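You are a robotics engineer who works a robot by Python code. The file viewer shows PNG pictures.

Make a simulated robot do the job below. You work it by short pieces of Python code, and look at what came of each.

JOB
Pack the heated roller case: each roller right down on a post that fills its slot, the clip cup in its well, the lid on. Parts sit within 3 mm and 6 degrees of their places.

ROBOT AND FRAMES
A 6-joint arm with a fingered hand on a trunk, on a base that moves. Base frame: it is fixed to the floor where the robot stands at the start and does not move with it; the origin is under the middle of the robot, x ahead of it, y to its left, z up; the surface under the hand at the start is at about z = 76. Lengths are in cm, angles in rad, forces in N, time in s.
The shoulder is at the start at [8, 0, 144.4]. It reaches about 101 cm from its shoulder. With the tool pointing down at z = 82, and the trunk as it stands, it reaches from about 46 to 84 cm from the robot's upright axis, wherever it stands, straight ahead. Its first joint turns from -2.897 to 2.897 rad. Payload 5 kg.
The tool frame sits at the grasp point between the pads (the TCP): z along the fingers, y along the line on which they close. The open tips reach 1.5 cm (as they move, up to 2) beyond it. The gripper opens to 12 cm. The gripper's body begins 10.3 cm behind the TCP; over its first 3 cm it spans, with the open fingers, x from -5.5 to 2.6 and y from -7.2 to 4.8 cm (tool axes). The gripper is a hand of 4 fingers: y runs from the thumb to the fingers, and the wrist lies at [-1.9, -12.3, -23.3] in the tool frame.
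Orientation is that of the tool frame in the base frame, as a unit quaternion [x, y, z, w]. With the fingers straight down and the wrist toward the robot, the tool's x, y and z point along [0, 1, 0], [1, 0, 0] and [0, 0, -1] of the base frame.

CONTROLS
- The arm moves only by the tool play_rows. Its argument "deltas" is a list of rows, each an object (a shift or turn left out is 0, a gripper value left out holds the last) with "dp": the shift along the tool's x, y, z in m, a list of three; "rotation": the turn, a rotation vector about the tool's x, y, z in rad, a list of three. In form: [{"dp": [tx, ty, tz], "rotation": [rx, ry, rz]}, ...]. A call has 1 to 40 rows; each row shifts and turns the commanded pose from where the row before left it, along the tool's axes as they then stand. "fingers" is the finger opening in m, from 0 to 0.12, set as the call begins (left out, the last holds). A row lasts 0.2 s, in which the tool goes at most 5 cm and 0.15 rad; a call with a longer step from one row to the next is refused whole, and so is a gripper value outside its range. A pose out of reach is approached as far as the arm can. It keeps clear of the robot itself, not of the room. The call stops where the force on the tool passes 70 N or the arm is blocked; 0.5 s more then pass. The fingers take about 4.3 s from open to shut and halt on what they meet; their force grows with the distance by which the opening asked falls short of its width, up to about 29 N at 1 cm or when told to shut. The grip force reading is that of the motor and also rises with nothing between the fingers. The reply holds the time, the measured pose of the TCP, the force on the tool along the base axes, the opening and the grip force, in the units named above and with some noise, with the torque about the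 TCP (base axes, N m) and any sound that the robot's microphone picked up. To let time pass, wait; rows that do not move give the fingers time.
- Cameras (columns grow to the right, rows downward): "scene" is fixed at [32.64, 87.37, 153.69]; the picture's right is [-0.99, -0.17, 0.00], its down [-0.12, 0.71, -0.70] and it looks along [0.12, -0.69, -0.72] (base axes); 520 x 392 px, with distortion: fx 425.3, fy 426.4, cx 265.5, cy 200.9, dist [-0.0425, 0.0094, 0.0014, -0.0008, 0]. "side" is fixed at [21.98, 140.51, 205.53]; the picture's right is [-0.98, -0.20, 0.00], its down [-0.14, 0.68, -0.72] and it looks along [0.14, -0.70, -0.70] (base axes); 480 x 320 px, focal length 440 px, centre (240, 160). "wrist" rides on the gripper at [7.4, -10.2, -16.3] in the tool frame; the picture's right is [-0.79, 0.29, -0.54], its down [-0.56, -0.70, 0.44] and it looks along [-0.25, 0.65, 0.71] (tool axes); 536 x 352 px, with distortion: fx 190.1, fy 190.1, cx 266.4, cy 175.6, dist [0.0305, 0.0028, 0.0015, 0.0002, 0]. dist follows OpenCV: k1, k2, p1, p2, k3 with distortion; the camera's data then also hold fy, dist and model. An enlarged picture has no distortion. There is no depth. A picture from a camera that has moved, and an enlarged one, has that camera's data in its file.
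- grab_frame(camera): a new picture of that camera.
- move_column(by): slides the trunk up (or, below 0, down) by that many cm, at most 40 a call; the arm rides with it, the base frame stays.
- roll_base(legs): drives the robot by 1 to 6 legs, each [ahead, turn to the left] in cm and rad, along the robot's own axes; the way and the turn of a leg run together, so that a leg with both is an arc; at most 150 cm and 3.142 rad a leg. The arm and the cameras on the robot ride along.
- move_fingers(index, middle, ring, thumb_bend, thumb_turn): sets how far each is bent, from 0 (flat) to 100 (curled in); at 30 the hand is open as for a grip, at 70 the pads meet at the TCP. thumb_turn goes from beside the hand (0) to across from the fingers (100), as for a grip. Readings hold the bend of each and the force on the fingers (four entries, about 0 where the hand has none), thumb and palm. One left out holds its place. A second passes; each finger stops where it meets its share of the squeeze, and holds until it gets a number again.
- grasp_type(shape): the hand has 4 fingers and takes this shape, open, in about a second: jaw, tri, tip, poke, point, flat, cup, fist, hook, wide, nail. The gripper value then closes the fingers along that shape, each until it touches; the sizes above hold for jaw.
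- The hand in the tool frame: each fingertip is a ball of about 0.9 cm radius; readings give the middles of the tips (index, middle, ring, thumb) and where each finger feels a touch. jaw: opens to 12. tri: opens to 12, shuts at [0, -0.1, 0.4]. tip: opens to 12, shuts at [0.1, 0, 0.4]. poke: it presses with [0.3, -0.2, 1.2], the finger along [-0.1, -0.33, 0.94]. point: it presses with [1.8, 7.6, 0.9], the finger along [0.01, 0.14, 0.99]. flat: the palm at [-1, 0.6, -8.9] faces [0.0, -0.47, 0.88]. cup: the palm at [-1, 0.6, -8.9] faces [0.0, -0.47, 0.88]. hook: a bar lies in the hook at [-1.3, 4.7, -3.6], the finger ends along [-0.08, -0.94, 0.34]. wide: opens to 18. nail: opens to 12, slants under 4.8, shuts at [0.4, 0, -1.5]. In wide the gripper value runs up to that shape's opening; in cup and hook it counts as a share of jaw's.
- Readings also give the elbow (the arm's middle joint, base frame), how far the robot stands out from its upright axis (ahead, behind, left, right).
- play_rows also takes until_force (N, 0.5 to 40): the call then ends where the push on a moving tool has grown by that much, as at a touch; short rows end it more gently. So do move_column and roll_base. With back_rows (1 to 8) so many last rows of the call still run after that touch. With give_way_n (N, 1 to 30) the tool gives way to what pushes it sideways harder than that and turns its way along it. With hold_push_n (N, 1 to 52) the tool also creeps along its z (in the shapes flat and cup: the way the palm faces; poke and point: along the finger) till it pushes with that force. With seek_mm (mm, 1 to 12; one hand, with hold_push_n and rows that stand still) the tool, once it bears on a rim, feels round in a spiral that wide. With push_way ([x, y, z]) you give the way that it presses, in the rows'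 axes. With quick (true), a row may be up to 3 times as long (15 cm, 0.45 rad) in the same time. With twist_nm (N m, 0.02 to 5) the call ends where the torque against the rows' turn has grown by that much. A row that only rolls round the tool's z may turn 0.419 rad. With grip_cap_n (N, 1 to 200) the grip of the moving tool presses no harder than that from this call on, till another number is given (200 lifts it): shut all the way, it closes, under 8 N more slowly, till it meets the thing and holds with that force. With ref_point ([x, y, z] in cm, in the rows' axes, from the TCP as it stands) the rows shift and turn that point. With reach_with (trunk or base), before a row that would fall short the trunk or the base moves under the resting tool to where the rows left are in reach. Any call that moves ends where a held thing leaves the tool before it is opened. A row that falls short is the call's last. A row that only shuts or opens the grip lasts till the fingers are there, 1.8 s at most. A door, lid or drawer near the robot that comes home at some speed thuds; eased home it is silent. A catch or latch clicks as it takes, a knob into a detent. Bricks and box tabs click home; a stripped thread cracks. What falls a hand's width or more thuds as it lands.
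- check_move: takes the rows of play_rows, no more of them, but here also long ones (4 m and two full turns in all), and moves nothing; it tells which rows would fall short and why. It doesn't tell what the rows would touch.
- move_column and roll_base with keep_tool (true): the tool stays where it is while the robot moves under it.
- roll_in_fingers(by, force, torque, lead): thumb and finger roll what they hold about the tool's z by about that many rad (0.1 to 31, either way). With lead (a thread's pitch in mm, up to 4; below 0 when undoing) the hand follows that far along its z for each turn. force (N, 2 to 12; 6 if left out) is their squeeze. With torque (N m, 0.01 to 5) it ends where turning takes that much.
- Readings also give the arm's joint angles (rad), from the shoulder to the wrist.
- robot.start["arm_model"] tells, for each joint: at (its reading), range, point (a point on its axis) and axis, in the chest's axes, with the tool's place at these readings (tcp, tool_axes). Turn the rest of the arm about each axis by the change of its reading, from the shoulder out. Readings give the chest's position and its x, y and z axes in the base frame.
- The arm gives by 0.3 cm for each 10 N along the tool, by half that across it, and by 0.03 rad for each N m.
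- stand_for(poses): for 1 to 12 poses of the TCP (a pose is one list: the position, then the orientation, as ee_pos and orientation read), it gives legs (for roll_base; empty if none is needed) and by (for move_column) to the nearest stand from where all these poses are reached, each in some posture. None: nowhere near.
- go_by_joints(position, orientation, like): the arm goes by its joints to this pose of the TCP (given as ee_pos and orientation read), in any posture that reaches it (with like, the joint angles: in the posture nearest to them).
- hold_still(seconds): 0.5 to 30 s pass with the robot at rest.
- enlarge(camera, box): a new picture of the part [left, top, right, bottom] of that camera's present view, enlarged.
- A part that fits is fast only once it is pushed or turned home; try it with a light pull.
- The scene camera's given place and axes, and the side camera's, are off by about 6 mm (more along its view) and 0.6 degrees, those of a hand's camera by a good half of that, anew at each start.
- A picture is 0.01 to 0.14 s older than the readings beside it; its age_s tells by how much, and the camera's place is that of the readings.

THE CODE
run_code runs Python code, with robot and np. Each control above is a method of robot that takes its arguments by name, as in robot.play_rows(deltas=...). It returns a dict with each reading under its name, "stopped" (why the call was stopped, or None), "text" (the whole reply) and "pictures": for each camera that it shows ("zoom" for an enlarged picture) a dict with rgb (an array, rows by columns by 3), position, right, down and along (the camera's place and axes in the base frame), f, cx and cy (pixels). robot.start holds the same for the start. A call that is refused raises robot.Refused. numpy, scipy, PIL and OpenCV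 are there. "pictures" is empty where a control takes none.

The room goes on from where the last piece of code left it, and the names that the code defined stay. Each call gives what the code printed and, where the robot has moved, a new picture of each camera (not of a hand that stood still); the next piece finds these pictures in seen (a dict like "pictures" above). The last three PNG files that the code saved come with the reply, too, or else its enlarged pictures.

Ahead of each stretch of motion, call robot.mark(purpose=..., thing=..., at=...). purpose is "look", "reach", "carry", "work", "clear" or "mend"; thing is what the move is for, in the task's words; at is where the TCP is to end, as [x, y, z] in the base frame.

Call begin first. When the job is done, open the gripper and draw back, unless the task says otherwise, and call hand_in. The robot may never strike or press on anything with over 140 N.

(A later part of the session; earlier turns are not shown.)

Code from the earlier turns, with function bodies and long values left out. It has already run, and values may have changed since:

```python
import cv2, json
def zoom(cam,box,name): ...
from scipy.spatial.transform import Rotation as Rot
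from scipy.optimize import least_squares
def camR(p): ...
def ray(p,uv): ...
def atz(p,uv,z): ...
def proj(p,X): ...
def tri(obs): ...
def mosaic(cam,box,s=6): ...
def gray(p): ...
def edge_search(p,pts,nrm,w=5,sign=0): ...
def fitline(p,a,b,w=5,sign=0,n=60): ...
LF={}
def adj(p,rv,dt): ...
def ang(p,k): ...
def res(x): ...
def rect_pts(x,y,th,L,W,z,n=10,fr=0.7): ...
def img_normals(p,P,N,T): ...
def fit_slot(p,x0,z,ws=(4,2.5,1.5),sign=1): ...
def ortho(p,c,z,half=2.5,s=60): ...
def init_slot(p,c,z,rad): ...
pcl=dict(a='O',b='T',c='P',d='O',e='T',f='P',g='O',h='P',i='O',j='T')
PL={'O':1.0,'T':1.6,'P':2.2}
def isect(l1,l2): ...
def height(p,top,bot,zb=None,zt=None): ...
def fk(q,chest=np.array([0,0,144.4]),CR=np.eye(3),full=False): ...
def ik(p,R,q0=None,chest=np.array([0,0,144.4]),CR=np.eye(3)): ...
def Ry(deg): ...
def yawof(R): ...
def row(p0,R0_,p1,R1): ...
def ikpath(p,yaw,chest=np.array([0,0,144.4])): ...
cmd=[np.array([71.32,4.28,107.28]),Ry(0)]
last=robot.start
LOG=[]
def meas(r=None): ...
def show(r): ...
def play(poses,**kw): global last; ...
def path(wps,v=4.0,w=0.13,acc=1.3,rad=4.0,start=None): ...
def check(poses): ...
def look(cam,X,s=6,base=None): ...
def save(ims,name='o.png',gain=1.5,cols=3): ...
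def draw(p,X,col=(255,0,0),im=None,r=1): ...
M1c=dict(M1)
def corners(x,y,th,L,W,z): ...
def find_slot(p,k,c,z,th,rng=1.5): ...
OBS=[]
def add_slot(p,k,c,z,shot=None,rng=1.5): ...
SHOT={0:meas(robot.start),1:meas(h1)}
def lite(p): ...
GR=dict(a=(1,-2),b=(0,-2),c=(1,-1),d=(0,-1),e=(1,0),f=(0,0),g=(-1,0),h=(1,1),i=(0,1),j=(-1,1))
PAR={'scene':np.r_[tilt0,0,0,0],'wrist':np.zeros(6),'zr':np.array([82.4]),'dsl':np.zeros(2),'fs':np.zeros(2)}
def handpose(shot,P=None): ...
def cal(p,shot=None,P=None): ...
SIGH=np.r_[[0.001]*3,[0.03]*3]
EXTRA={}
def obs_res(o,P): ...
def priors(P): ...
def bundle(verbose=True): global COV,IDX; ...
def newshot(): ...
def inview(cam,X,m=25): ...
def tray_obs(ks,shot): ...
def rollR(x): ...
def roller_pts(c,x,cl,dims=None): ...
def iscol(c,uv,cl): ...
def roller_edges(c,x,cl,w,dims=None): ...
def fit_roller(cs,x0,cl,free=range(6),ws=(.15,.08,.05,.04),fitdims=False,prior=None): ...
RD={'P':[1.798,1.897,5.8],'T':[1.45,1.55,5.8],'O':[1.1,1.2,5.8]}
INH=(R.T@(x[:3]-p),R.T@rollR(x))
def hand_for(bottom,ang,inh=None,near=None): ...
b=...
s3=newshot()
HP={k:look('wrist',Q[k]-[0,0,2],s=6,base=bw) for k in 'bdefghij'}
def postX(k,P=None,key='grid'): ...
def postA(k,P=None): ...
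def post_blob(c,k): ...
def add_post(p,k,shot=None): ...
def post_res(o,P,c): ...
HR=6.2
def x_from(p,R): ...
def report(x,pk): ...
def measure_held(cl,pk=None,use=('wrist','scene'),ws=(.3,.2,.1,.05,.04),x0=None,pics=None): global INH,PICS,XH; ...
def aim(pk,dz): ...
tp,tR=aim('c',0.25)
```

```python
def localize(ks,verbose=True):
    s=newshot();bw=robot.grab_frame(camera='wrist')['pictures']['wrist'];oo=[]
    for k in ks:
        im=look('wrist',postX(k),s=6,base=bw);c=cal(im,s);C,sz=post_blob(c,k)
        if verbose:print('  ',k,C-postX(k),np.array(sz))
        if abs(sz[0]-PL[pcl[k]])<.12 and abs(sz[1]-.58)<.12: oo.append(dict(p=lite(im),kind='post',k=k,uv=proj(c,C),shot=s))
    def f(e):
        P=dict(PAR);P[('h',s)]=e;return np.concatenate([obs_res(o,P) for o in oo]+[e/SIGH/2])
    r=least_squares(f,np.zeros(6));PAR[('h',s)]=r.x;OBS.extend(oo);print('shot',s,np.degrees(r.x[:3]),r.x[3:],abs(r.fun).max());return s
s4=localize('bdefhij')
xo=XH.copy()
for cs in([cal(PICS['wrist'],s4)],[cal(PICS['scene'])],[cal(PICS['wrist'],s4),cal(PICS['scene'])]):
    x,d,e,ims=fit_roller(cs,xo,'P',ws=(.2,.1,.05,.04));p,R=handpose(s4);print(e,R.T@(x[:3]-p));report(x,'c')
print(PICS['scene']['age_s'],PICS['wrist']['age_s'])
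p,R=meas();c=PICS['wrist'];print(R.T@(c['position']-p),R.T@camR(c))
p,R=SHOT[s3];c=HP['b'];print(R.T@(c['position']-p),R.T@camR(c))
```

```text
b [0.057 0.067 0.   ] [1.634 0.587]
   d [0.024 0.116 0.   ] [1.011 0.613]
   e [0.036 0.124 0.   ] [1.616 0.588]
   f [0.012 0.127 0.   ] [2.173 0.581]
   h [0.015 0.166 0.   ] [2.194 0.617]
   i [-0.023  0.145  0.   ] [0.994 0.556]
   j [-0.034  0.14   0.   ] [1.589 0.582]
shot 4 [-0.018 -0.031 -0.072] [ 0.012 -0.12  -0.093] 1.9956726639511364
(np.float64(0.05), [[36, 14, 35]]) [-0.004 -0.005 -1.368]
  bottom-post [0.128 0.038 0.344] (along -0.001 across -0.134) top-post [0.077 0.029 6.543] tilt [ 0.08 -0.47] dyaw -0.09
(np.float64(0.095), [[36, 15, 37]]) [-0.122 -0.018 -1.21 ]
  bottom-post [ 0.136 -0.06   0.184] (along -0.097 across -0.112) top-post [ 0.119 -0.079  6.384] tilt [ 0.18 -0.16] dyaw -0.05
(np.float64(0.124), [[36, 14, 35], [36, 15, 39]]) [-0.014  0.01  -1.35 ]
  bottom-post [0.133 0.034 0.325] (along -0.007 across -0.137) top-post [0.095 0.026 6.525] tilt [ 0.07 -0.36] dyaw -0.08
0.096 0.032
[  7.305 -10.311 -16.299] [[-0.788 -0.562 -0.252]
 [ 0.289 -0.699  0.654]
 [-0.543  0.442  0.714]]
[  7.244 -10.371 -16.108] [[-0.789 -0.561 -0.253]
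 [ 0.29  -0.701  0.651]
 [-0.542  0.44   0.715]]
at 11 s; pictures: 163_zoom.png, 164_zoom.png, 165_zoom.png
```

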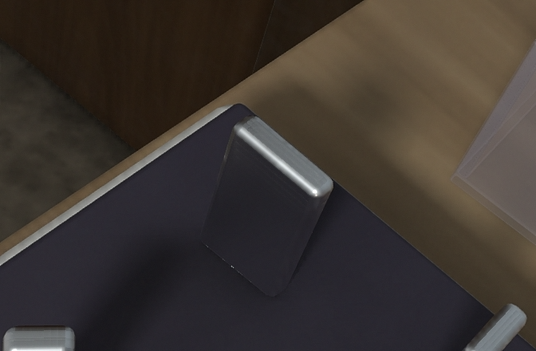

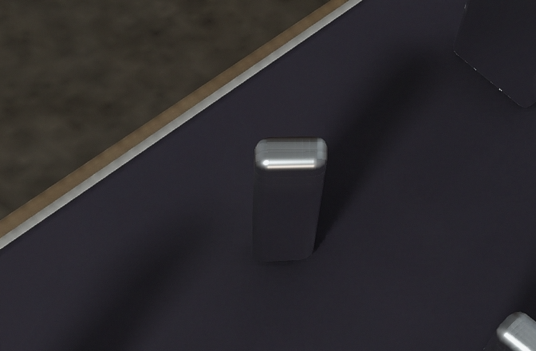

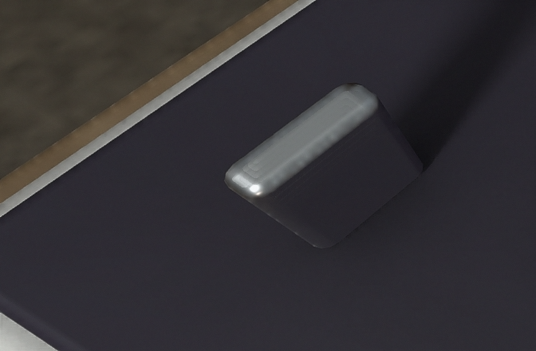

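```python
SIGH=np.r_[[0.0015]*3,[0.06]*3]
bundle(False);print(PAR['grid'],PAR['zr'],PAR['scene'],PAR['wrist'],[PAR[('h',s)] for s in SHOT])
x,d,e,ims=fit_roller([cal(PICS['wrist'],s4),cal(PICS['scene'])],xo,'P',ws=(.2,.1,.05,.04));print(e);report(x,'c');XH=x
def aim(pk,dz,x=None):
    x=XH if x is None else x;Rr=rollR(x);da=(x[5]-postA(pk)+np.pi/2)%np.pi-np.pi/2
    D=Rot.from_rotvec([0,0,x[5]-da]).as_matrix()@Rr.T
    top=postX(pk)+[0,0,dz+HR];return top+D@(cmd[0]-x[:3]),D@cmd[1]
tp,tR=aim('c',0.15);print(tp-cmd[0])
r=play([(tp,tR)]+[(tp-[0,0,z],tR) for z in(.1,.25,.45,.7,1.0,1.4)],until_force=3)
print(r['text'])
```

```text
rms 0.327748617356644 worst [(1.2, 'tip', None, 'scene', 1), (1.1, 'slot', 'P1', 'wrist', 0), (0.9, 'tip', None, 'wrist', 1), (0.9, 'slot', 'O2', 'wrist', 2), (0.9, 'post', 'e', 'wrist', 3)]
[33.263 47.894  0.298  5.512  5.505 86.463] [82.724] [ 0.     0.005  0.009  0.089 -0.377  0.596] [-0.    -0.006  0.002 -0.128  0.219 -0.314] [array([ 0.001,  0.001, -0.   , -0.021,  0.033,  0.025]), array([-0.   , -0.   ,  0.   , -0.021, -0.005, -0.033]), array([-0.   , -0.   , -0.   ,  0.015, -0.033, -0.023]), array([0.   , 0.   , 0.001, 0.011, 0.068, 0.079]), array([ 0.   , -0.   , -0.001,  0.014, -0.06 , -0.053])]
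(np.float64(0.113), [[36, 14, 35], [36, 15, 39]])
  bottom-post [0.129 0.033 0.322] (along -0.007 across -0.133) top-post [0.095 0.021 6.522] tilt [ 0.11 -0.32] dyaw -0.07
[-0.101 -0.023 -0.172]
t 12.9 stop None pos [40.23 44.23 90.13] yaw 26.66 z-axis [-0.007  0.016] | meas-cmd [ 0.122 -0.026 -0.106] [ 0.06 -0.02 -0.2 ]
   F [0.1, -0.5, 0.0] T [0.02, 0.0, -0.03] gap 2.79 grip 12.2 ff [6.0, 4.2, 0.0, 0.0, 10.8, 0.0] tips [[1.06, 2.25, 0.47], [-1.17, 2.19, 0.34], [-3.22, -0.51, -7.77], [0.0, -2.69, 0.36]]
    {'touch': [[0.92, 1.57, 0.49], [-0.92, 1.55, 0.38], None, [0.08, -1.92, 0.47]], "joints allow a turn about the tool's z of": [1.222, -2.618]}
t: 12.9
ee_pos: [40.23, 44.23, 90.13]
orientation: [0.525, 0.851, 0.005, -0.007]
wrist_force: [0.1, -0.5, 0.0]
ft_torque: [0.02, 0.0, -0.03]
finger_gap: 2.79
gripper_force: 12.2
shape: tri
bend: [61.0, 62.0, 100.0, 59.0, 100.0]
finger forces: [6.0, 4.2, 0.0, 0.0, 10.8, 0.0]
fingertips: [[1.06, 2.25, 0.47], [-1.17, 2.19, 0.34], [-3.22, -0.51, -7.77], [0.0, -2.69, 0.36]]
touch: [[0.92, 1.57, 0.49], [-0.92, 1.55, 0.38], -, [0.08, -1.92, 0.47]]
joint angles: [-1.025, 0.145, 0.0, 1.796, -0.319, -1.374, 0.534]
elbow: [12.98, 8.4, 104.61]
joints allow a turn about the tool's z of: [1.222, -2.618]
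trunk travel left (down, up): [-72.4, 11.6]
robot x, y, heading: [0.11, -0.02, -0.001]
stands out: [47.4, 29.6, 48.9, 33.8]
chest position: [0.01, 0.07, 144.38]
chest axes: [[1.0, 0.0, -0.0001], [0.0, 1.0, -0.0001], [0.0001, 0.0001, 1.0]]
at 13 s; pictures: scene, wrist, side
```

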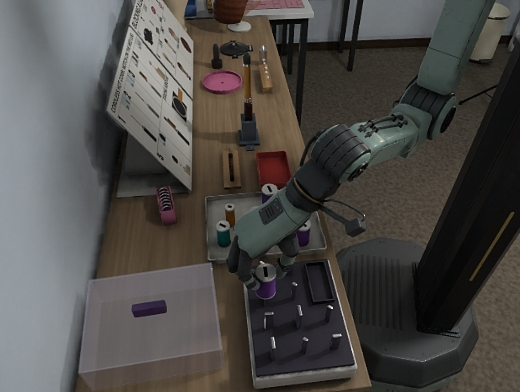

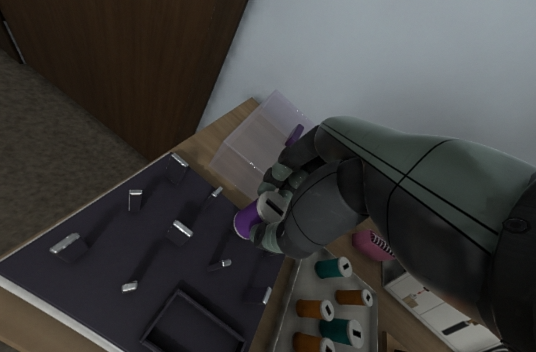

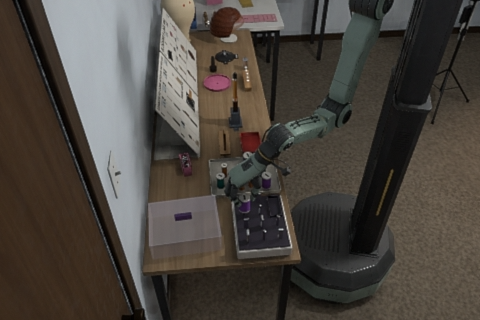

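```python
p0,R0_=cmd
r=play([(p0-[0,0,z],R0_) for z in(.5,1,1.5,2,2.5,3,3.4,3.7,3.9,4.1,4.25,4.4,4.55,4.7,4.85)],until_force=4)
print(r['text'])
x=measure_held('P','c')
```

```text
t 15.7 stop stopped in row 11: the force on the tool changed by as much as was asked; the commanded pose now lies on the row's line, as far along as the tool got pos [40.24 44.32 86.21] yaw 26.82 z-axis [-0.004  0.017] | meas-cmd [0.132 0.064 0.824] [ 0.1  -0.18 -0.05]
   F [0.6, 0.5, 0.9] T [0.01, -0.01, 0.0] gap 2.76 grip 11.4 ff [6.4, 4.4, 0.0, 0.1, 10.9, 0.0] tips [[1.06, 2.25, 0.47], [-1.17, 2.19, 0.34], [-3.22, -0.51, -7.77], [-0.01, -2.52, 0.42]]
    {'touch': [[0.89, 1.63, 0.48], [-0.89, 1.59, 0.42], None, [0.12, -1.86, 0.32]], "joints allow a turn about the tool's z of": [1.745, -3.142], 'stopped in row 11': "the force on the tool changed by as much as was asked; the commanded pose now lies on the row's line, as far along as the tool got"}
t: 15.7
ee_pos: [40.24, 44.32, 86.21]
orientation: [0.524, 0.852, 0.006, -0.006]
wrist_force: [0.6, 0.5, 0.9]
ft_torque: [0.01, -0.01, 0.0]
finger_gap: 2.76
gripper_force: 11.4
shape: tri
bend: [61.0, 62.0, 100.0, 60.0, 100.0]
finger forces: [6.4, 4.4, 0.0, 0.1, 10.9, 0.0]
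fingertips: [[1.06, 2.25, 0.47], [-1.17, 2.19, 0.34], [-3.22, -0.51, -7.77], [-0.01, -2.52, 0.42]]
touch: [[0.89, 1.63, 0.48], [-0.89, 1.59, 0.42], -, [0.12, -1.86, 0.32]]
joint angles: [-1.026, 0.126, 0.0, 1.707, -0.328, -1.271, 0.571]
elbow: [12.57, 7.37, 104.48]
joints allow a turn about the tool's z of: [1.745, -3.142]
trunk travel left (down, up): [-72.4, 11.6]
robot x, y, heading: [0.11, -0.02, -0.001]
stands out: [47.3, 29.6, 48.9, 33.8]
chest position: [-0.02, 0.04, 144.38]
chest axes: [[1.0, 0.0, 0.0001], [0.0, 1.0, 0.0001], [-0.0001, -0.0001, 1.0]]
stopped in row 11: the force on the tool changed by as much as was asked; the commanded pose now lies on the row's line, as far along as the tool got
roller [40.116 44.302 87.663] [ -0.05  -0.41 106.51] (np.float64(0.177), [[36, 14, 32], [36, 14, 38]]) in hand [ 0.064 -0.113 -1.453] [ 1.17 -0.12]
  bottom-post [ 0.012  0.046 -5.   ] (along 0.040 across -0.025) top-post [-0.033  0.051  1.2  ] tilt [-0.05 -0.41] dyaw -0.57
at 16 s; pictures: scene, wrist, side, o.png
```

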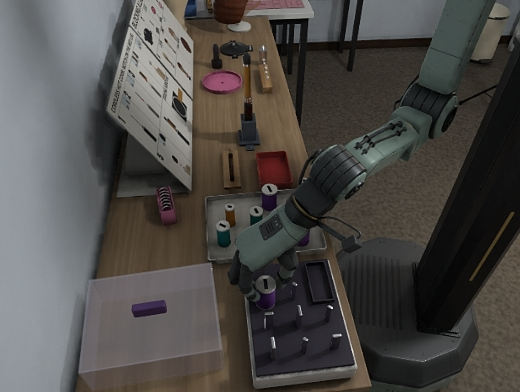

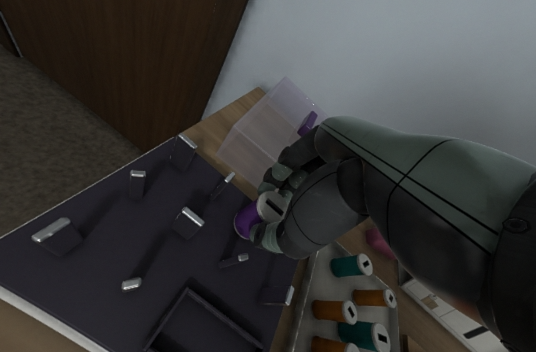

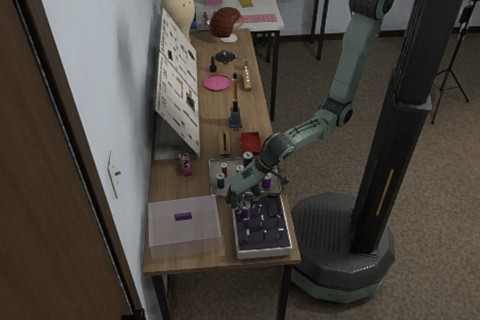

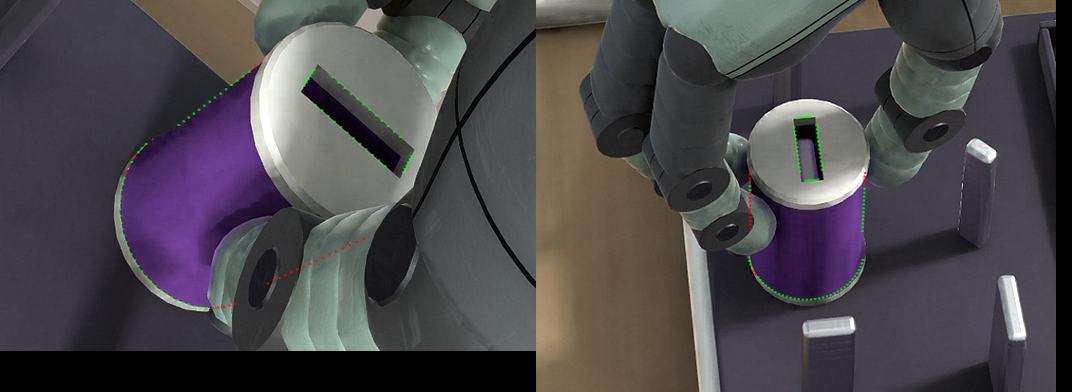

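```python
SC=cal(M1c)
def line3(c1,l1,c2,l2):
    n=np.cross(ray(c1,l1[0]),ray(c1,l1[1]));o=[]
    for u in l2[:2]:
        d=ray(c2,u);o.append(c2['position']+d*((c1['position']-c2['position'])@n)/(d@n))
    return np.array(o)
def tocase(X):
    g=PAR['grid'];c,s=np.cos(g[2]),np.sin(g[2]);X=np.atleast_2d(X)-[g[0],g[1],0];return np.squeeze(X@np.array([[c,-s,0],[s,c,0],[0,0,1]]))
def fromcase(X):
    g=PAR['grid'];c,s=np.cos(g[2]),np.sin(g[2]);return np.squeeze(np.atleast_2d(X)@np.array([[c,-s,0],[s,c,0],[0,0,1]]).T+[g[0],g[1],0])
l=fitline(HP['e'],(200,0),(475,230));print(tocase(line3(SC,LF['deckL'],cal(HP['e'],s3),l)))
l=fitline(HP['b'],(425,0),(274,350),sign=-1);print(tocase(line3(SC,LF['deckT'],cal(HP['b'],s3),l)))
# finger clearance planner
RR={'P':1.9,'T':1.55,'O':1.2}
def fing(cl,extra):
    r=RD[cl][0];yf=np.sqrt((r+.8)**2-1.12**2)+extra;yt=r+.9+extra
    return [(1.15,yf,.9),(-1.15,yf,.9),(1.3,yf+1.0,.95),(-1.2,yf+1.0,.95),(0,-yt,1.0),(0,-yt-.7,1.05)]
def clear(c,yaw,cl,obst,extra):
    R=Ry(yaw)[:2,:2];m=9
    for x,y,r in fing(cl,extra):
        for o,ro in obst: m=min(m,np.linalg.norm(c+R@[x,y]-o)-r-ro)
    return m
order=[('P2','h'),('P3','f'),('T1','e'),('T2','b'),('T3','j'),('O1','a'),('O2','d'),('O3','g'),('O4','i')]
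left=[k for k,_ in order];done=['c']
for k,pk in order:
    left.remove(k);dl=(np.degrees(postA(pk)-PAR[k][2])+90)%180-90
    o1=[(PAR[j][:2],RR[j[0]]) for j in left];o2=[(postX(j)[:2],RR[pcl[j]] if j in done else PL[pcl[j]]/2*.8) for j in GR if j!=pk]
    print(k,pk,'d=%.0f'%dl)
    s=''
    for yp in range(-25,126,10):
        y=yp-dl;q,e,m=ikpath([*PAR[k][:2],81.5],y);q2,e2,m2=ikpath([*PAR[k][:2],93],y);q3,e3,m3=ikpath(postX(pk)+[0,0,7],yp)
        ok=min(m,m2,m3)>.03 and min(q[1],q2[1])>-.29
        if ok: s+=' [%d>%d %.1f %.1f]'%(y,yp,clear(PAR[k][:2],y,k[0],o1,.6),clear(postX(pk)[:2],yp,k[0],o2,.35))
    print(s);done.append(pk)
```

```text
[[ 8.756  4.176 81.214]
 [ 8.75  -5.043 81.222]]
[[  5.374 -14.112  81.342]
 [ -2.325 -14.125  81.321]]
P2 h d=-12
 [-12>-25 1.6 1.3] [-2>-15 2.1 1.6] [7>-5 2.7 1.0] [17>5 2.9 0.6] [27>15 2.3 0.3] [37>25 1.7 0.4] [47>35 1.3 0.8] [57>45 1.1 1.4] [67>55 1.2 2.0] [77>65 1.5 2.0] [87>75 1.2 1.4] [97>85 1.2 0.8]
P3 f d=-36
 [70>35 1.6 0.0] [80>45 0.9 0.2] [90>55 0.2 0.7] [100>65 -0.3 1.1] [110>75 -0.6 0.5]
T1 e d=38
 [-53>-15 0.5 0.2] [-43>-5 1.0 -0.3] [-33>5 1.6 -0.6] [-23>15 2.2 -0.8] [-13>25 2.6 -0.8] [-3>35 2.4 -0.4] [6>45 2.4 0.0] [16>55 2.6 0.2] [26>65 2.6 -0.3] [36>75 2.3 -0.7] [46>85 1.7 -0.9] [56>95 1.1 -0.8] [66>105 0.6 -0.8] [76>115 0.1 -0.8] [86>125 -0.1 -0.9]
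T2 b d=76
 [-40>35 0.3 0.7] [-30>45 0.2 0.7] [-20>55 0.3 1.1] [-10>65 0.6 1.2] [0>75 0.9 0.8] [9>85 0.5 0.6] [19>95 0.4 0.7] [29>105 0.6 1.1] [39>115 1.0 0.8] [49>125 1.5 0.6]
T3 j d=55
 [-30>25 4.6 0.9] [-20>35 4.3 0.7] [59>115 1.7 0.7] [69>125 1.6 1.0]
O1 a d=-24
 [-1>-25 5.0 1.2] [8>-15 5.5 0.7] [18>-5 6.0 0.3] [28>5 6.5 0.0] [38>15 7.1 -0.1] [48>25 7.1 -0.1] [58>35 6.7 0.2] [68>45 6.1 0.6] [78>55 5.6 0.2] [88>65 5.1 -0.2] [98>75 4.7 -0.4] [108>85 4.4 -0.5]
O2 d d=76
 [-41>35 2.1 -0.4] [-31>45 1.6 -0.4] [-21>55 1.2 -0.2] [-11>65 0.7 -0.2] [-1>75 0.1 -0.4] [8>85 -0.5 -0.5] [18>95 -1.0 -0.3] [28>105 -1.3 -0.1] [38>115 -1.3 -0.2] [48>125 -0.9 -0.4]
O3 g d=49
 [-33>15 9.0 -0.0] [-23>25 9.0 -0.2] [-13>35 9.0 -0.4] [-3>45 9.0 -0.4] [6>55 9.0 -0.2] [16>65 9.0 0.2] [26>75 9.0 -0.1] [36>85 9.0 -0.2] [46>95 9.0 0.0] [56>105 9.0 0.3] [66>115 9.0 0.1] [76>125 9.0 -0.1]
O4 i d=10
 [74>85 9.0 -0.0] [84>95 9.0 -0.3]
at 16 s; pictures: none, as the robot has not moved
```

```python
def onplane(c,uv,X,n):
    d=ray(c,uv);return c['position']+d*((X-c['position'])@n)/(d@n)
vv=fromcase([0,1,0])-fromcase([0,0,0]);uu=fromcase([1,0,0])-fromcase([0,0,0])
for k,a_,b_ in[('e',(1178,1072),(1210,1070)),('b',(1299,755),(1330,753)),('j',(1570,1204),(1603,1201))]:
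    l=fitline(M1c,a_,b_,w=4,n=20);print(k,l,tocase(onplane(SC,(l[0]+l[1])/2,postX(k)+.3*vv,vv)))
c=cal(HP['f'],s3);l=fitline(HP['f'],(218,157),(284,211),n=20);print(l,tocase(onplane(c,(l[0]+l[1])/2,postX('f')-.3*uu,uu)))
c=cal(HP['h'],s3);l=fitline(HP['h'],(226,192),(285,238),n=20);print(l,tocase(onplane(c,(l[0]+l[1])/2,postX('h')-.3*uu,uu)))
sd=look('side',postX('c'),s=6)
save([cv2.resize(PICS['scene']['rgb'][80:340,170:400],None,fx=3,fy=3,interpolation=cv2.INTER_CUBIC),cv2.resize(b['rgb'][70:330,170:400],None,fx=3,fy=3,interpolation=cv2.INTER_CUBIC)],gain=2.2)
```

```text
e (array([1177.93 , 1070.867]), array([1209.85 , 1067.641]), np.float64(0.039066284863411335)) [ 5.505  0.3   81.571]
b (array([1298.962,  754.404]), array([1329.893,  751.353]), np.float64(0.05232019268968528)) [  0.003 -10.709  81.557]
j (array([1569.88 , 1202.652]), array([1602.695, 1197.687]), np.float64(0.09204435606509703)) [-5.517  5.805 81.574]
(array([215.901, 159.565]), array([283.955, 211.055]), np.float64(0.03463512180270537)) [-0.3   -0.023 81.631]
(array([226.05 , 191.936]), array([284.212, 239.011]), np.float64(0.12512982587364152)) [ 5.212  5.475 81.529]
at 16 s; pictures: o.png
```

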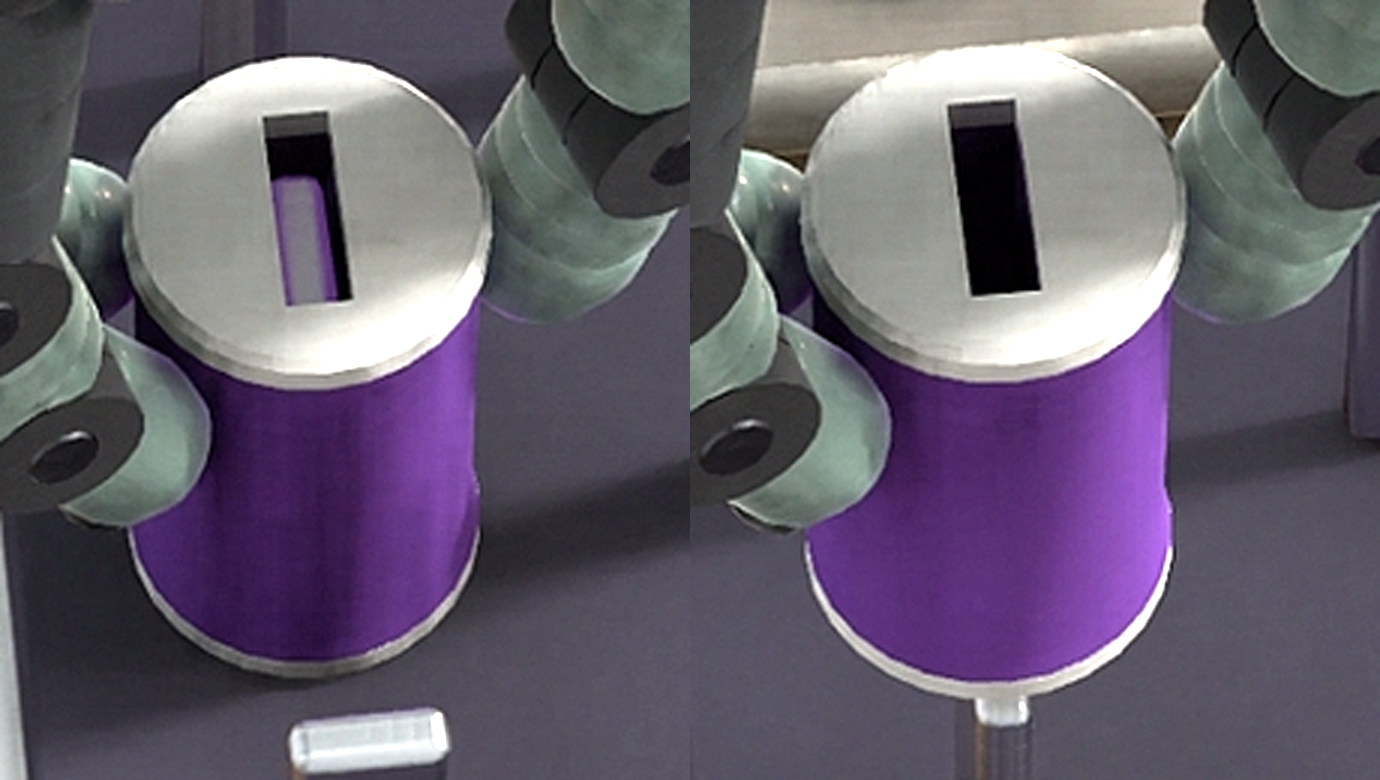

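```python
HR=6.1;DECK=81.57
import itertools,random
rs=['P2','P3','T1','T2','T3','O1','O2','O3','O4'];pks=[k for k in GR if k!='c']
YP=np.arange(-25,136,5);TAB={}
def reach_tab(X,zs,ys):
    o=[]
    for y in ys:
        qq=[ikpath([X[0],X[1],z],y) for z in zs];o.append(min(min(m-.03,q[1]+.285) if e<1e-3 else -1 for q,e,m in qq))
    return np.array(o)
ys=np.arange(-70,141,10)
RT={k:reach_tab(PAR[k],(81.5,94),ys) for k in rs};RT.update({k:reach_tab(postX(k),(94,),ys) for k in pks})
for k in rs:
    for pk in pks:
        if pcl[pk]!=k[0]:continue
        dl0=(np.degrees(postA(pk)-PAR[k][2])+90)%180-90;L=[]
        for dl in(dl0,dl0-180*np.sign(dl0)):
            for yp in YP:
                y=yp-dl
                if not(-70<=y<=140) or np.interp(y,ys,RT[k])<0 or np.interp(yp,ys,RT[pk])<0:continue
                L.append((y,yp,[clear(PAR[k][:2],y,k[0],[(PAR[j][:2],RR[j[0]])],.6) if j!=k else 9 for j in rs],
                  [clear(postX(pk)[:2],yp,k[0],[(postX(j)[:2],RR[pcl[j]])],.35) if j!=pk else 9 for j in GR],
                  min(clear(postX(pk)[:2],yp,k[0],[(postX(j)[:2],PL[pcl[j]]/2*.8-.3)],.35) for j in GR if j!=pk)))
        TAB[k,pk]=[np.array(a) for a in zip(*L)]
GK=list(GR)
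def score(seq,done0=('c',),detail=False):
    left=np.array([j in[k for k,_ in seq] for j in rs]);done=np.array([j in done0 for j in GK]);tot=0;out=[]
    for k,pk in seq:
        y,yp,A,B,C=TAB[k,pk];a=A[:,left].min(1);b=np.minimum(B[:,done].min(1),C)
        s=-4*np.maximum(.5-a,0)**2*2-4*np.maximum(.5-b,0)**2-.004*np.maximum(yp-45,0)-.002*abs(y-yp)-.001*abs(y-30)-.001*abs(yp-30)
        i=s.argmax();tot+=s[i];out.append((k,pk,round(y[i]),int(yp[i]),round(a[i],2),round(b[i],2)));left[rs.index(k)]=False;done[GK.index(pk)]=True
    return out if detail else tot
def anneal(seq,done0=('c',),n=12000):
    best=cu=list(seq);sb=sc=score(cu,done0)
    for it in range(n):
        T=.3*(1-it/n)+.002;q=list(cu);i,j=random.sample(range(len(q)),2);u=random.random()
        if q[i][0][0]==q[j][0][0] and u<.7:
            if u<.35:q[i],q[j]=(q[i][0],q[j][1]),(q[j][0],q[i][1])
            else:q[i],q[j]=(q[j][0],q[i][1]),(q[i][0],q[j][1])
        else:q.insert(j,q.pop(i))
        s=score(q,done0)
        if s>sc or random.random()<np.exp((s-sc)/T):
            cu,sc=q,s
            if s>sb:best,sb=q,s
    return best,sb
for t in range(3):
    bs,sb=anneal(order);print(sb);[print('  ',*o) for o in score(bs,detail=True)]
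```

```text
-1.5009592231020086
   O4 d 75 85 2.88 0.82
   O1 g 34 10 0.97 1.13
   P3 f 81 45 0.87 0.52
   T1 j 2 40 2.37 0.96
   T2 e -16 60 0.48 0.86
   O2 i -31 45 1.63 0.56
   P2 h 57 45 4.9 0.56
   T3 b -25 30 4.56 1.02
   O3 a -4 45 9.0 0.56
-1.5009592231020088
   O4 d 75 85 2.88 0.82
   O1 g 34 10 0.97 1.13
   T1 j 2 40 2.37 0.96
   T3 b -25 30 1.02 1.02
   P3 f 81 45 2.25 0.52
   T2 e -16 60 0.48 0.86
   O2 i -31 45 1.63 0.56
   O3 a -4 45 6.44 0.56
   P2 h 57 45 9.0 0.56
-1.5009592231020086
   O4 d 75 85 2.88 0.82
   T1 j 2 40 2.37 0.96
   O1 g 34 10 1.49 1.13
   P3 f 81 45 0.87 0.52
   T2 e -16 60 0.48 0.86
   O2 i -31 45 1.63 0.56
   P2 h 57 45 4.9 0.56
   T3 b -25 30 4.56 1.02
   O3 a -4 45 9.0 0.56
at 16 s; pictures: none, as the robot has not moved
```

```python
cmd[0]=np.array([p0[0]+.07,p0[1]-.02,86.22])
def play(poses,**kw):
    global last
    rows=[];p,R=cmd;pts=[p]
    for p1,R1 in poses: rows.append(row(p,R,p1,R1));p,R=np.array(p1,float),R1;pts.append(p)
    r=robot.play_rows(deltas=rows,**kw);last=r
    if r['stopped']:
        m=meas(r)[0];best=None
        for i in range(len(poses)):
            d=pts[i+1]-pts[i];t=np.clip((m-pts[i])@d/max(d@d,1e-9),0,1);c=pts[i]+t*d
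            if best is None or np.linalg.norm(c-m)<best[0]:best=(np.linalg.norm(c-m),c,poses[i][1])
        p,R=best[1:]
    cmd[0],cmd[1]=p,R
    show(r);LOG.append((cmd[0].copy(),cmd[1].copy(),{k:v for k,v in r.items() if k!='pictures'}))
    if 'hold_push_n' in kw or 'give_way_n' in kw: cmd[0]=meas(r)[0]
    return r
REL={'P':.041,'T':.034,'O':.027};APP={'P':.047,'T':.040,'O':.034}
NAME={'P':'large purple roller','T':'medium teal roller','O':'small orange roller'}
def release(cl):
    robot.mark(purpose='clear',thing=NAME[cl],at=(cmd[0]+[0,0,4]).tolist())
    return play([tuple(cmd)],fingers=REL[cl])
def pick(k,yaw,zg=81.6):
    global INH
    g=np.r_[PAR[k][:2],zg];R=Ry(yaw)
    ps=path([(np.r_[cmd[0][:2],93],cmd[1]),(np.r_[g[:2],90.5],R),(g,R)],rad=3.5)
    if not check(ps): raise Exception('reach')
    robot.mark(purpose='reach',thing=NAME[k[0]],at=g.tolist())
    r=play(ps,fingers=APP[k[0]])
    if r['stopped'] or max(r['finger forces'])>1: raise Exception('touch')
    r=play([tuple(cmd)],fingers=0.0,grip_cap_n=12)
    return measure_held(k[0],x0=np.array([*PAR[k][:2],PAR['zr'][0],0,0,PAR[k][2]]))
g=np.r_[PAR['O4'][:2],81.6]
ok=check(path([(np.r_[cmd[0][:2],93],cmd[1]),(np.r_[g[:2],90.5],Ry(77)),(g,Ry(77))],rad=3.5))
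if ok:
    release('P');x=pick('O4',77)
```

```text
t 17.2 stop None pos [40.25 44.33 86.16] yaw 26.82 z-axis [-0.004  0.017] | meas-cmd [ 0.072  0.094 -0.06 ] [ 0.1  -0.18 -0.05]
   F [-0.2, -0.9, -0.2] T [0.0, -0.01, 0.04] gap 4.12 grip 0.1 ff [0.0, 0.0, 0.1, 0.1, 0.1, 0.0] tips [[1.23, 3.02, 0.52], [-1.19, 2.89, 0.42], [-3.29, -0.79, -6.66], [-0.06, -3.05, 0.39]]
    {'mean force': [0.22, -0.2, 0.45], "joints allow a turn about the tool's z of": [1.745, -3.142]}
t 20.9 stop None pos [36.38 10.23 81.79] yaw 77.03 z-axis [-0.006  0.003] | meas-cmd [-0.113 -0.122  0.19 ] [0.15 0.33 0.03]
   F [0.2, 0.0, -0.1] T [-0.01, 0.0, -0.04] gap 3.17 grip 0.1 ff [0.0, 0.0, 0.0, 0.1, 0.0, 0.0] tips [[1.06, 2.62, 0.52], [-1.11, 2.72, 0.48], [-3.29, -0.79, -6.66], [0.0, -2.69, 0.41]]
    {"joints allow a turn about the tool's z of": [0.0, -0.698]}
t 22.4 stop None pos [36.36 10.21 81.78] yaw 77.03 z-axis [-0.006  0.003] | meas-cmd [-0.133 -0.142  0.18 ] [0.15 0.33 0.03]
   F [1.4, -0.4, 0.4] T [-0.02, 0.02, -0.04] gap 1.73 grip 9.5 ff [4.2, 3.8, 0.0, 0.1, 8.3, 0.0] tips [[1.1, 1.76, 0.38], [-1.12, 1.88, 0.5], [-3.32, -0.84, -7.13], [0.02, -1.57, 0.27]]
    {'mean force': [0.11, 0.06, 0.02], 'touch': [[0.72, 1.31, 0.38], [-0.71, 1.21, 0.45], None, [0.09, -0.86, 0.4]], "joints allow a turn about the tool's z of": [0.0, -0.698]}
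roller [36.535 10.722 82.796] [ -3.02   2.01 141.75] (np.float64(0.149), [[36, 16, 40], [0, 8, 40]]) in hand [-0.05   0.539 -1.016] [-0.93  3.47]
at 22 s; pictures: scene, wrist, side, o.png
```

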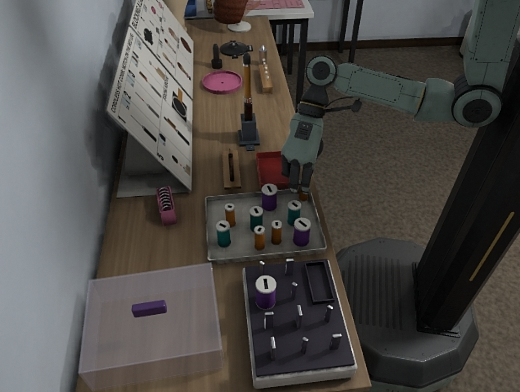

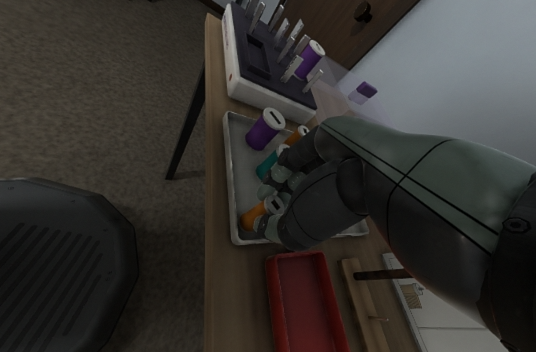

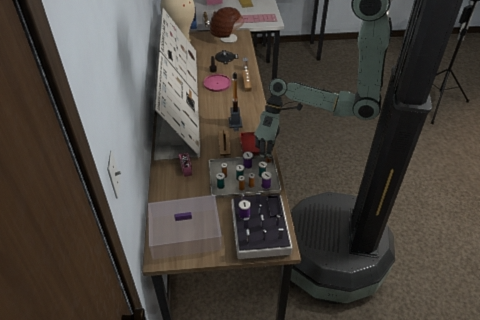

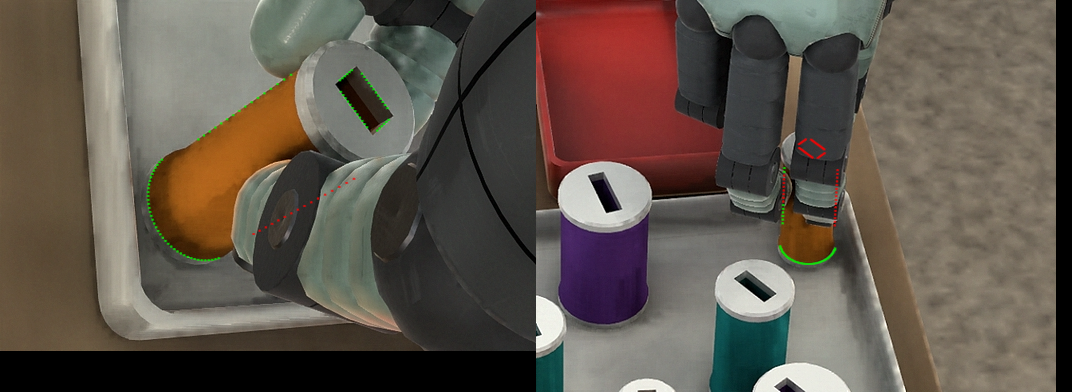

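```python
s5=newshot();tray_obs(['P3'],s5);bundle(False);print(PAR[('h',s5)],PAR['wrist'],PAR['grid'])
def carry(cl,pk,near,dz=.6):
    tp,tR=hand_for(postX(pk)+[0,0,dz],postA(pk),near=near)
    ps=path([(np.r_[cmd[0][:2],95.3],cmd[1]),(np.r_[tp[:2],95.3],tR),(tp,tR)],rad=4)
    if not check(ps): raise Exception('reach')
    robot.mark(purpose='carry',thing=NAME[cl],at=(tp-[0,0,5+dz]).tolist())
    return play(ps)
def seated(pk,s=6,verbose=True):
    X=postX(pk)+[0,0,1.15];im=look('scene',X-[0,0,2.5],s=s);c=cal(im)
    x,d,e,ims=fit_roller([c],[*X,0,0,postA(pk)],pcl[pk],free=[0,2,5],ws=(.3,.15,.08,.04))
    if verbose:print('seated',pk,e,'top-post',x[:3]-postX(pk),'dyaw %.2f'%np.degrees(x[5]-postA(pk)))
    return x,ims[0]
seated('c')
carry('O','d',87)
def hover_measure(cl,pk,ks):
    global XH,INH
    measure_held(cl,pk,use=('wrist',));xo=XH.copy()
    s=localize(ks)
    for cs in([cal(PICS['wrist'],s)],[cal(PICS['wrist'],s),cal(PICS['scene'])]):
        x,d,e,ims=fit_roller(cs,xo,cl,ws=(.2,.1,.05,.04));print(e);report(x,pk);xo=x
    XH=x;p,R=handpose(s);save(ims,gain=1);return s
s=hover_measure('O','d','gjfi')
```

```text
wrist P3 [35.514 24.763  2.495  2.302  0.693] 142.97 0.028
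rms 0.3287190181102558 worst [(1.3, 'tip', None, 'wrist', 1), (1.1, 'slot', 'P1', 'wrist', 0), (1.1, 'tip', None, 'scene', 1), (0.9, 'slot', 'O2', 'wrist', 2), (0.9, 'post', 'e', 'wrist', 3)]
[-0.    -0.    -0.     0.04  -0.01  -0.021] [-0.001 -0.006  0.002 -0.123  0.238 -0.306] [33.26  47.875  0.297  5.513  5.505 86.449]
seated c (np.float64(0.097), [[36, 25, 40]]) top-post [-0.054  0.     1.109] dyaw -0.04
t 26.1 stop None pos [34.82 42.16 92.18] yaw 87.48 z-axis [0.019 0.062] | meas-cmd [0.002 0.023 0.078] [ 0.11 -0.03  0.14]
   F [-1.5, 0.9, 0.5] T [0.0, 0.01, -0.01] gap 1.46 grip 11.5 ff [5.2, 4.1, 0.0, 0.1, 10.8, 0.1] tips [[1.29, 1.85, 0.56], [-1.23, 1.78, 0.33], [-3.26, -0.52, -7.81], [0.02, -1.57, 0.27]]
    {'touch': [[0.8, 1.23, 0.56], [-0.78, 1.24, 0.39], None, [0.07, -0.94, 0.41]], "joints allow a turn about the tool's z of": [2.094, -1.222]}
roller [34.729 42.604 93.268] [  0.71  -1.84 151.33] (np.float64(0.062), [[36, 16, 37]]) in hand [ 0.092  0.506 -1.06 ] [0.85 2.78]
  bottom-post [0.052 0.068 0.723] (along -0.014 across -0.085) top-post [-0.144 -0.008  6.819] tilt [ 0.71 -1.84] dyaw -0.71
   g [-0.041  0.136  0.   ] [1.011 0.595]
   j [-0.051  0.162  0.   ] [1.577 0.64 ]
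   f [-0.034  0.136  0.   ] [2.224 0.613]
   i [-0.083  0.039  0.   ] [1.018 1.194]
shot 6 [-0.038 -0.035  0.006] [ 0.046 -0.084 -0.057] 0.6993433010745932
(np.float64(0.058), [[36, 16, 37]])
  bottom-post [ 0.099 -0.021  0.67 ] (along -0.098 across -0.028) top-post [-0.101 -0.095  6.766] tilt [ 0.69 -1.88] dyaw -0.70
(np.float64(0.111), [[36, 16, 37], [16, 0, 37]])
  bottom-post [ 0.095 -0.032  0.684] (along -0.099 across -0.016) top-post [-0.107 -0.105  6.78 ] tilt [ 0.68 -1.9 ] dyaw -0.78
at 26 s; pictures: scene, wrist, side, o.png
```

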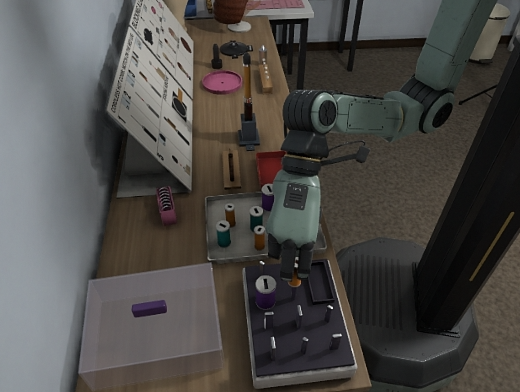

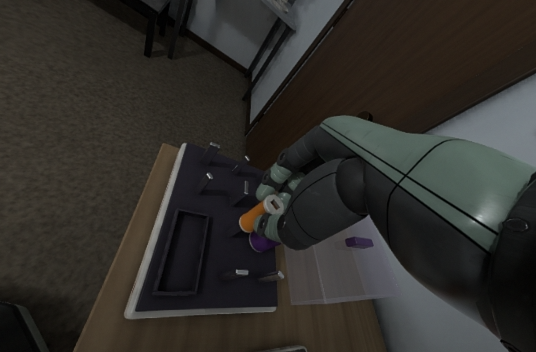

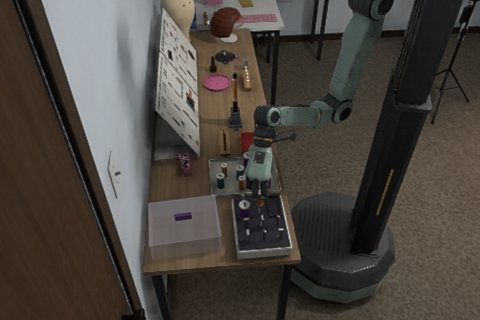

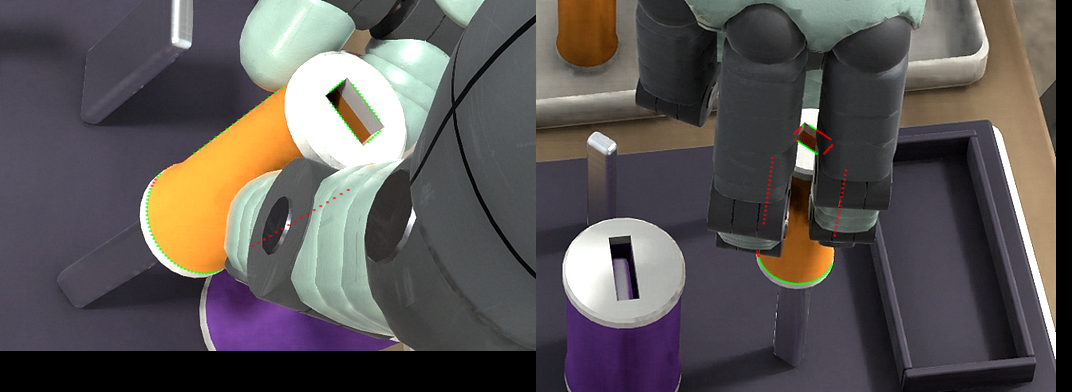

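```python
def insert(cl,pk):
    tp,tR=aim(pk,0.2);print('corr',tp-cmd[0])
    mid=((tp+cmd[0])/2+np.r_[(tp-cmd[0])[:2]*.3,0],Rot.from_matrix([tR,cmd[1]]).mean([.8,.2]).as_matrix())
    zs=(0,.1,.25,.45,.75,1.2,1.7,2.2,2.7,3.2,3.7,4.2,4.6,4.85,5.0,5.15,5.3,5.45,5.6)
    r=play([mid]+[(tp-[0,0,z],tR) for z in zs],until_force=4)
    print('went down',tp[2]-.2-meas()[0][2])
    return measure_held(cl,pk)
x=insert('O','d')
```

```text
corr [ 0.075  0.092 -0.476]
t 30.6 stop stopped in row 20: the force on the tool changed by as much as was asked; the commanded pose now lies on the row's line, as far along as the tool got pos [34.77 42.31 86.55] yaw 88.05 z-axis [-0.015  0.046] | meas-cmd [-0.123  0.082  0.   ] [-0.08  0.03 -0.01]
   F [-0.7, 0.7, 1.7] T [0.01, 0.02, -0.01] gap 1.54 grip 11.9 ff [6.5, 5.4, 0.0, 0.0, 11.1, 0.0] tips [[1.16, 1.75, 0.47], [-1.21, 1.78, 0.42], [-3.26, -0.52, -7.81], [0.03, -1.53, 0.34]]
    {'touch': [[0.73, 1.2, 0.35], [-0.8, 1.14, 0.34], None, [0.04, -0.84, 0.47]], "joints allow a turn about the tool's z of": [2.443, -1.571], 'stopped in row 20': "the force on the tool changed by as much as was asked; the commanded pose now lies on the row's line, as far along as the tool got"}
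went down 4.875666501150249
roller [34.929 42.575 87.665] [  0.77  -0.11 151.9 ] (np.float64(0.144), [[36, 16, 37], [15, 0, 31]]) in hand [-0.132  0.321 -1.104] [1.05 1.85]
  bottom-post [ 0.068  0.045 -4.884] (along -0.039 across -0.072) top-post [ 0.056 -0.037  1.216] tilt [ 0.77 -0.11] dyaw -0.14
at 31 s; pictures: scene, wrist, side, o.png
```

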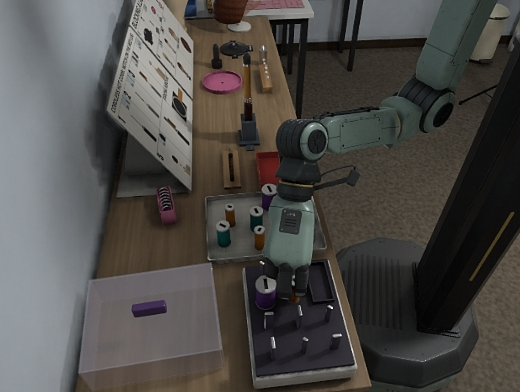

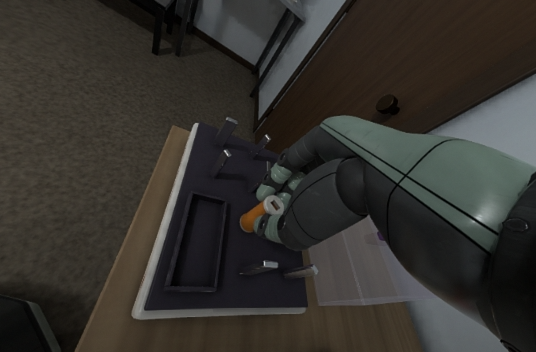

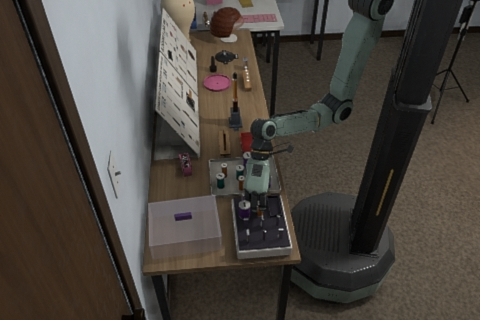

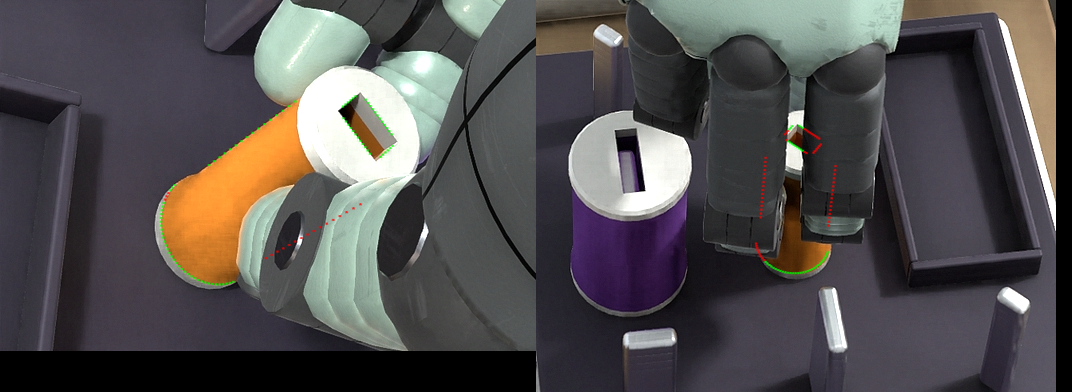

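```python
OFF={'P':0.0,'T':.12,'O':.28};CAP={'P':12,'T':11,'O':10}
def pick(k,yaw,zg=81.55):
    global INH
    R=Ry(yaw);g=np.r_[PAR[k][:2],zg]-R[:,1]*OFF[k[0]]
    ps=path([(np.r_[cmd[0][:2],93],cmd[1]),(np.r_[g[:2],91],R),(g,R)],rad=3.5)
    if not check(ps): raise Exception('reach')
    robot.mark(purpose='reach',thing=NAME[k[0]],at=g.tolist())
    r=play(ps,fingers=APP[k[0]])
    if r['stopped'] or max(r['finger forces'])>1: raise Exception('touch')
    r=play([tuple(cmd)],fingers=0.0,grip_cap_n=CAP[k[0]])
    return measure_held(k[0],x0=np.array([*PAR[k][:2],PAR['zr'][0],0,0,PAR[k][2]]))
release('O');x=pick('O1',34);seated('d');seated('c')
```

```text
t 32.1 stop None pos [34.78 42.32 86.5 ] yaw 88.05 z-axis [-0.015  0.046] | meas-cmd [-0.113  0.092 -0.05 ] [-0.08  0.03 -0.01]
   F [-0.1, -0.6, 0.7] T [-0.03, -0.01, 0.0] gap 2.73 grip 0.1 ff [0.0, 0.1, 0.1, 0.1, 0.0, 0.0] tips [[1.09, 2.24, 0.5], [-1.19, 2.3, 0.46], [-3.28, -0.73, -6.99], [-0.01, -2.3, 0.35]]
    {'mean force': [-0.02, 0.04, 0.49], "joints allow a turn about the tool's z of": [2.443, -1.571]}
t 35.5 stop None pos [52.16 21.97 81.46] yaw 33.95 z-axis [-0.004  0.002] | meas-cmd [-0.152 -0.023 -0.09 ] [ 0.11  0.2  -0.05]
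   F [-0.4, 0.4, 0.1] T [0.0, 0.0, -0.04] gap 3.24 grip 0.0 ff [0.1, 0.0, 0.0, 0.0, 0.1, 0.0] tips [[1.11, 2.62, 0.47], [-1.22, 2.58, 0.52], [-3.32, -0.97, -6.61], [-0.16, -2.75, 0.4]]
    {"joints allow a turn about the tool's z of": [2.443, -2.793]}
t 37.0 stop None pos [52.15 21.99 81.49] yaw 33.95 z-axis [-0.003 -0.001] | meas-cmd [-0.162 -0.003 -0.06 ] [-0.05  0.15 -0.05]
   F [-0.1, 0.5, 0.7] T [0.0, 0.0, -0.01] gap 1.6 grip 10.4 ff [4.3, 5.4, 0.0, 0.0, 9.5, 0.0] tips [[1.15, 1.64, 0.47], [-1.11, 1.63, 0.48], [-3.26, -0.75, -7.22], [0.0, -1.8, 0.23]]
    {'mean force': [0.11, 0.21, -0.16], 'touch': [[0.64, 1.06, 0.51], [-0.74, 0.92, 0.49], None, [0.09, -0.94, 0.27]], "joints allow a turn about the tool's z of": [2.443, -2.793]}
roller [52.474 22.129 82.814] [  0.03  -0.02 172.03] (np.float64(0.126), [[36, 16, 40], [36, 15, 25]]) in hand [-0.065  0.343 -1.325] [ 0.03 -0.18]
seated d (np.float64(0.072), [[36, 28, 40]]) top-post [-0.008  0.     1.114] dyaw 0.16
seated c (np.float64(0.087), [[36, 25, 40]]) top-post [-0.054  0.     1.108] dyaw -0.03
at 37 s; pictures: scene, wrist, side, o.png
```

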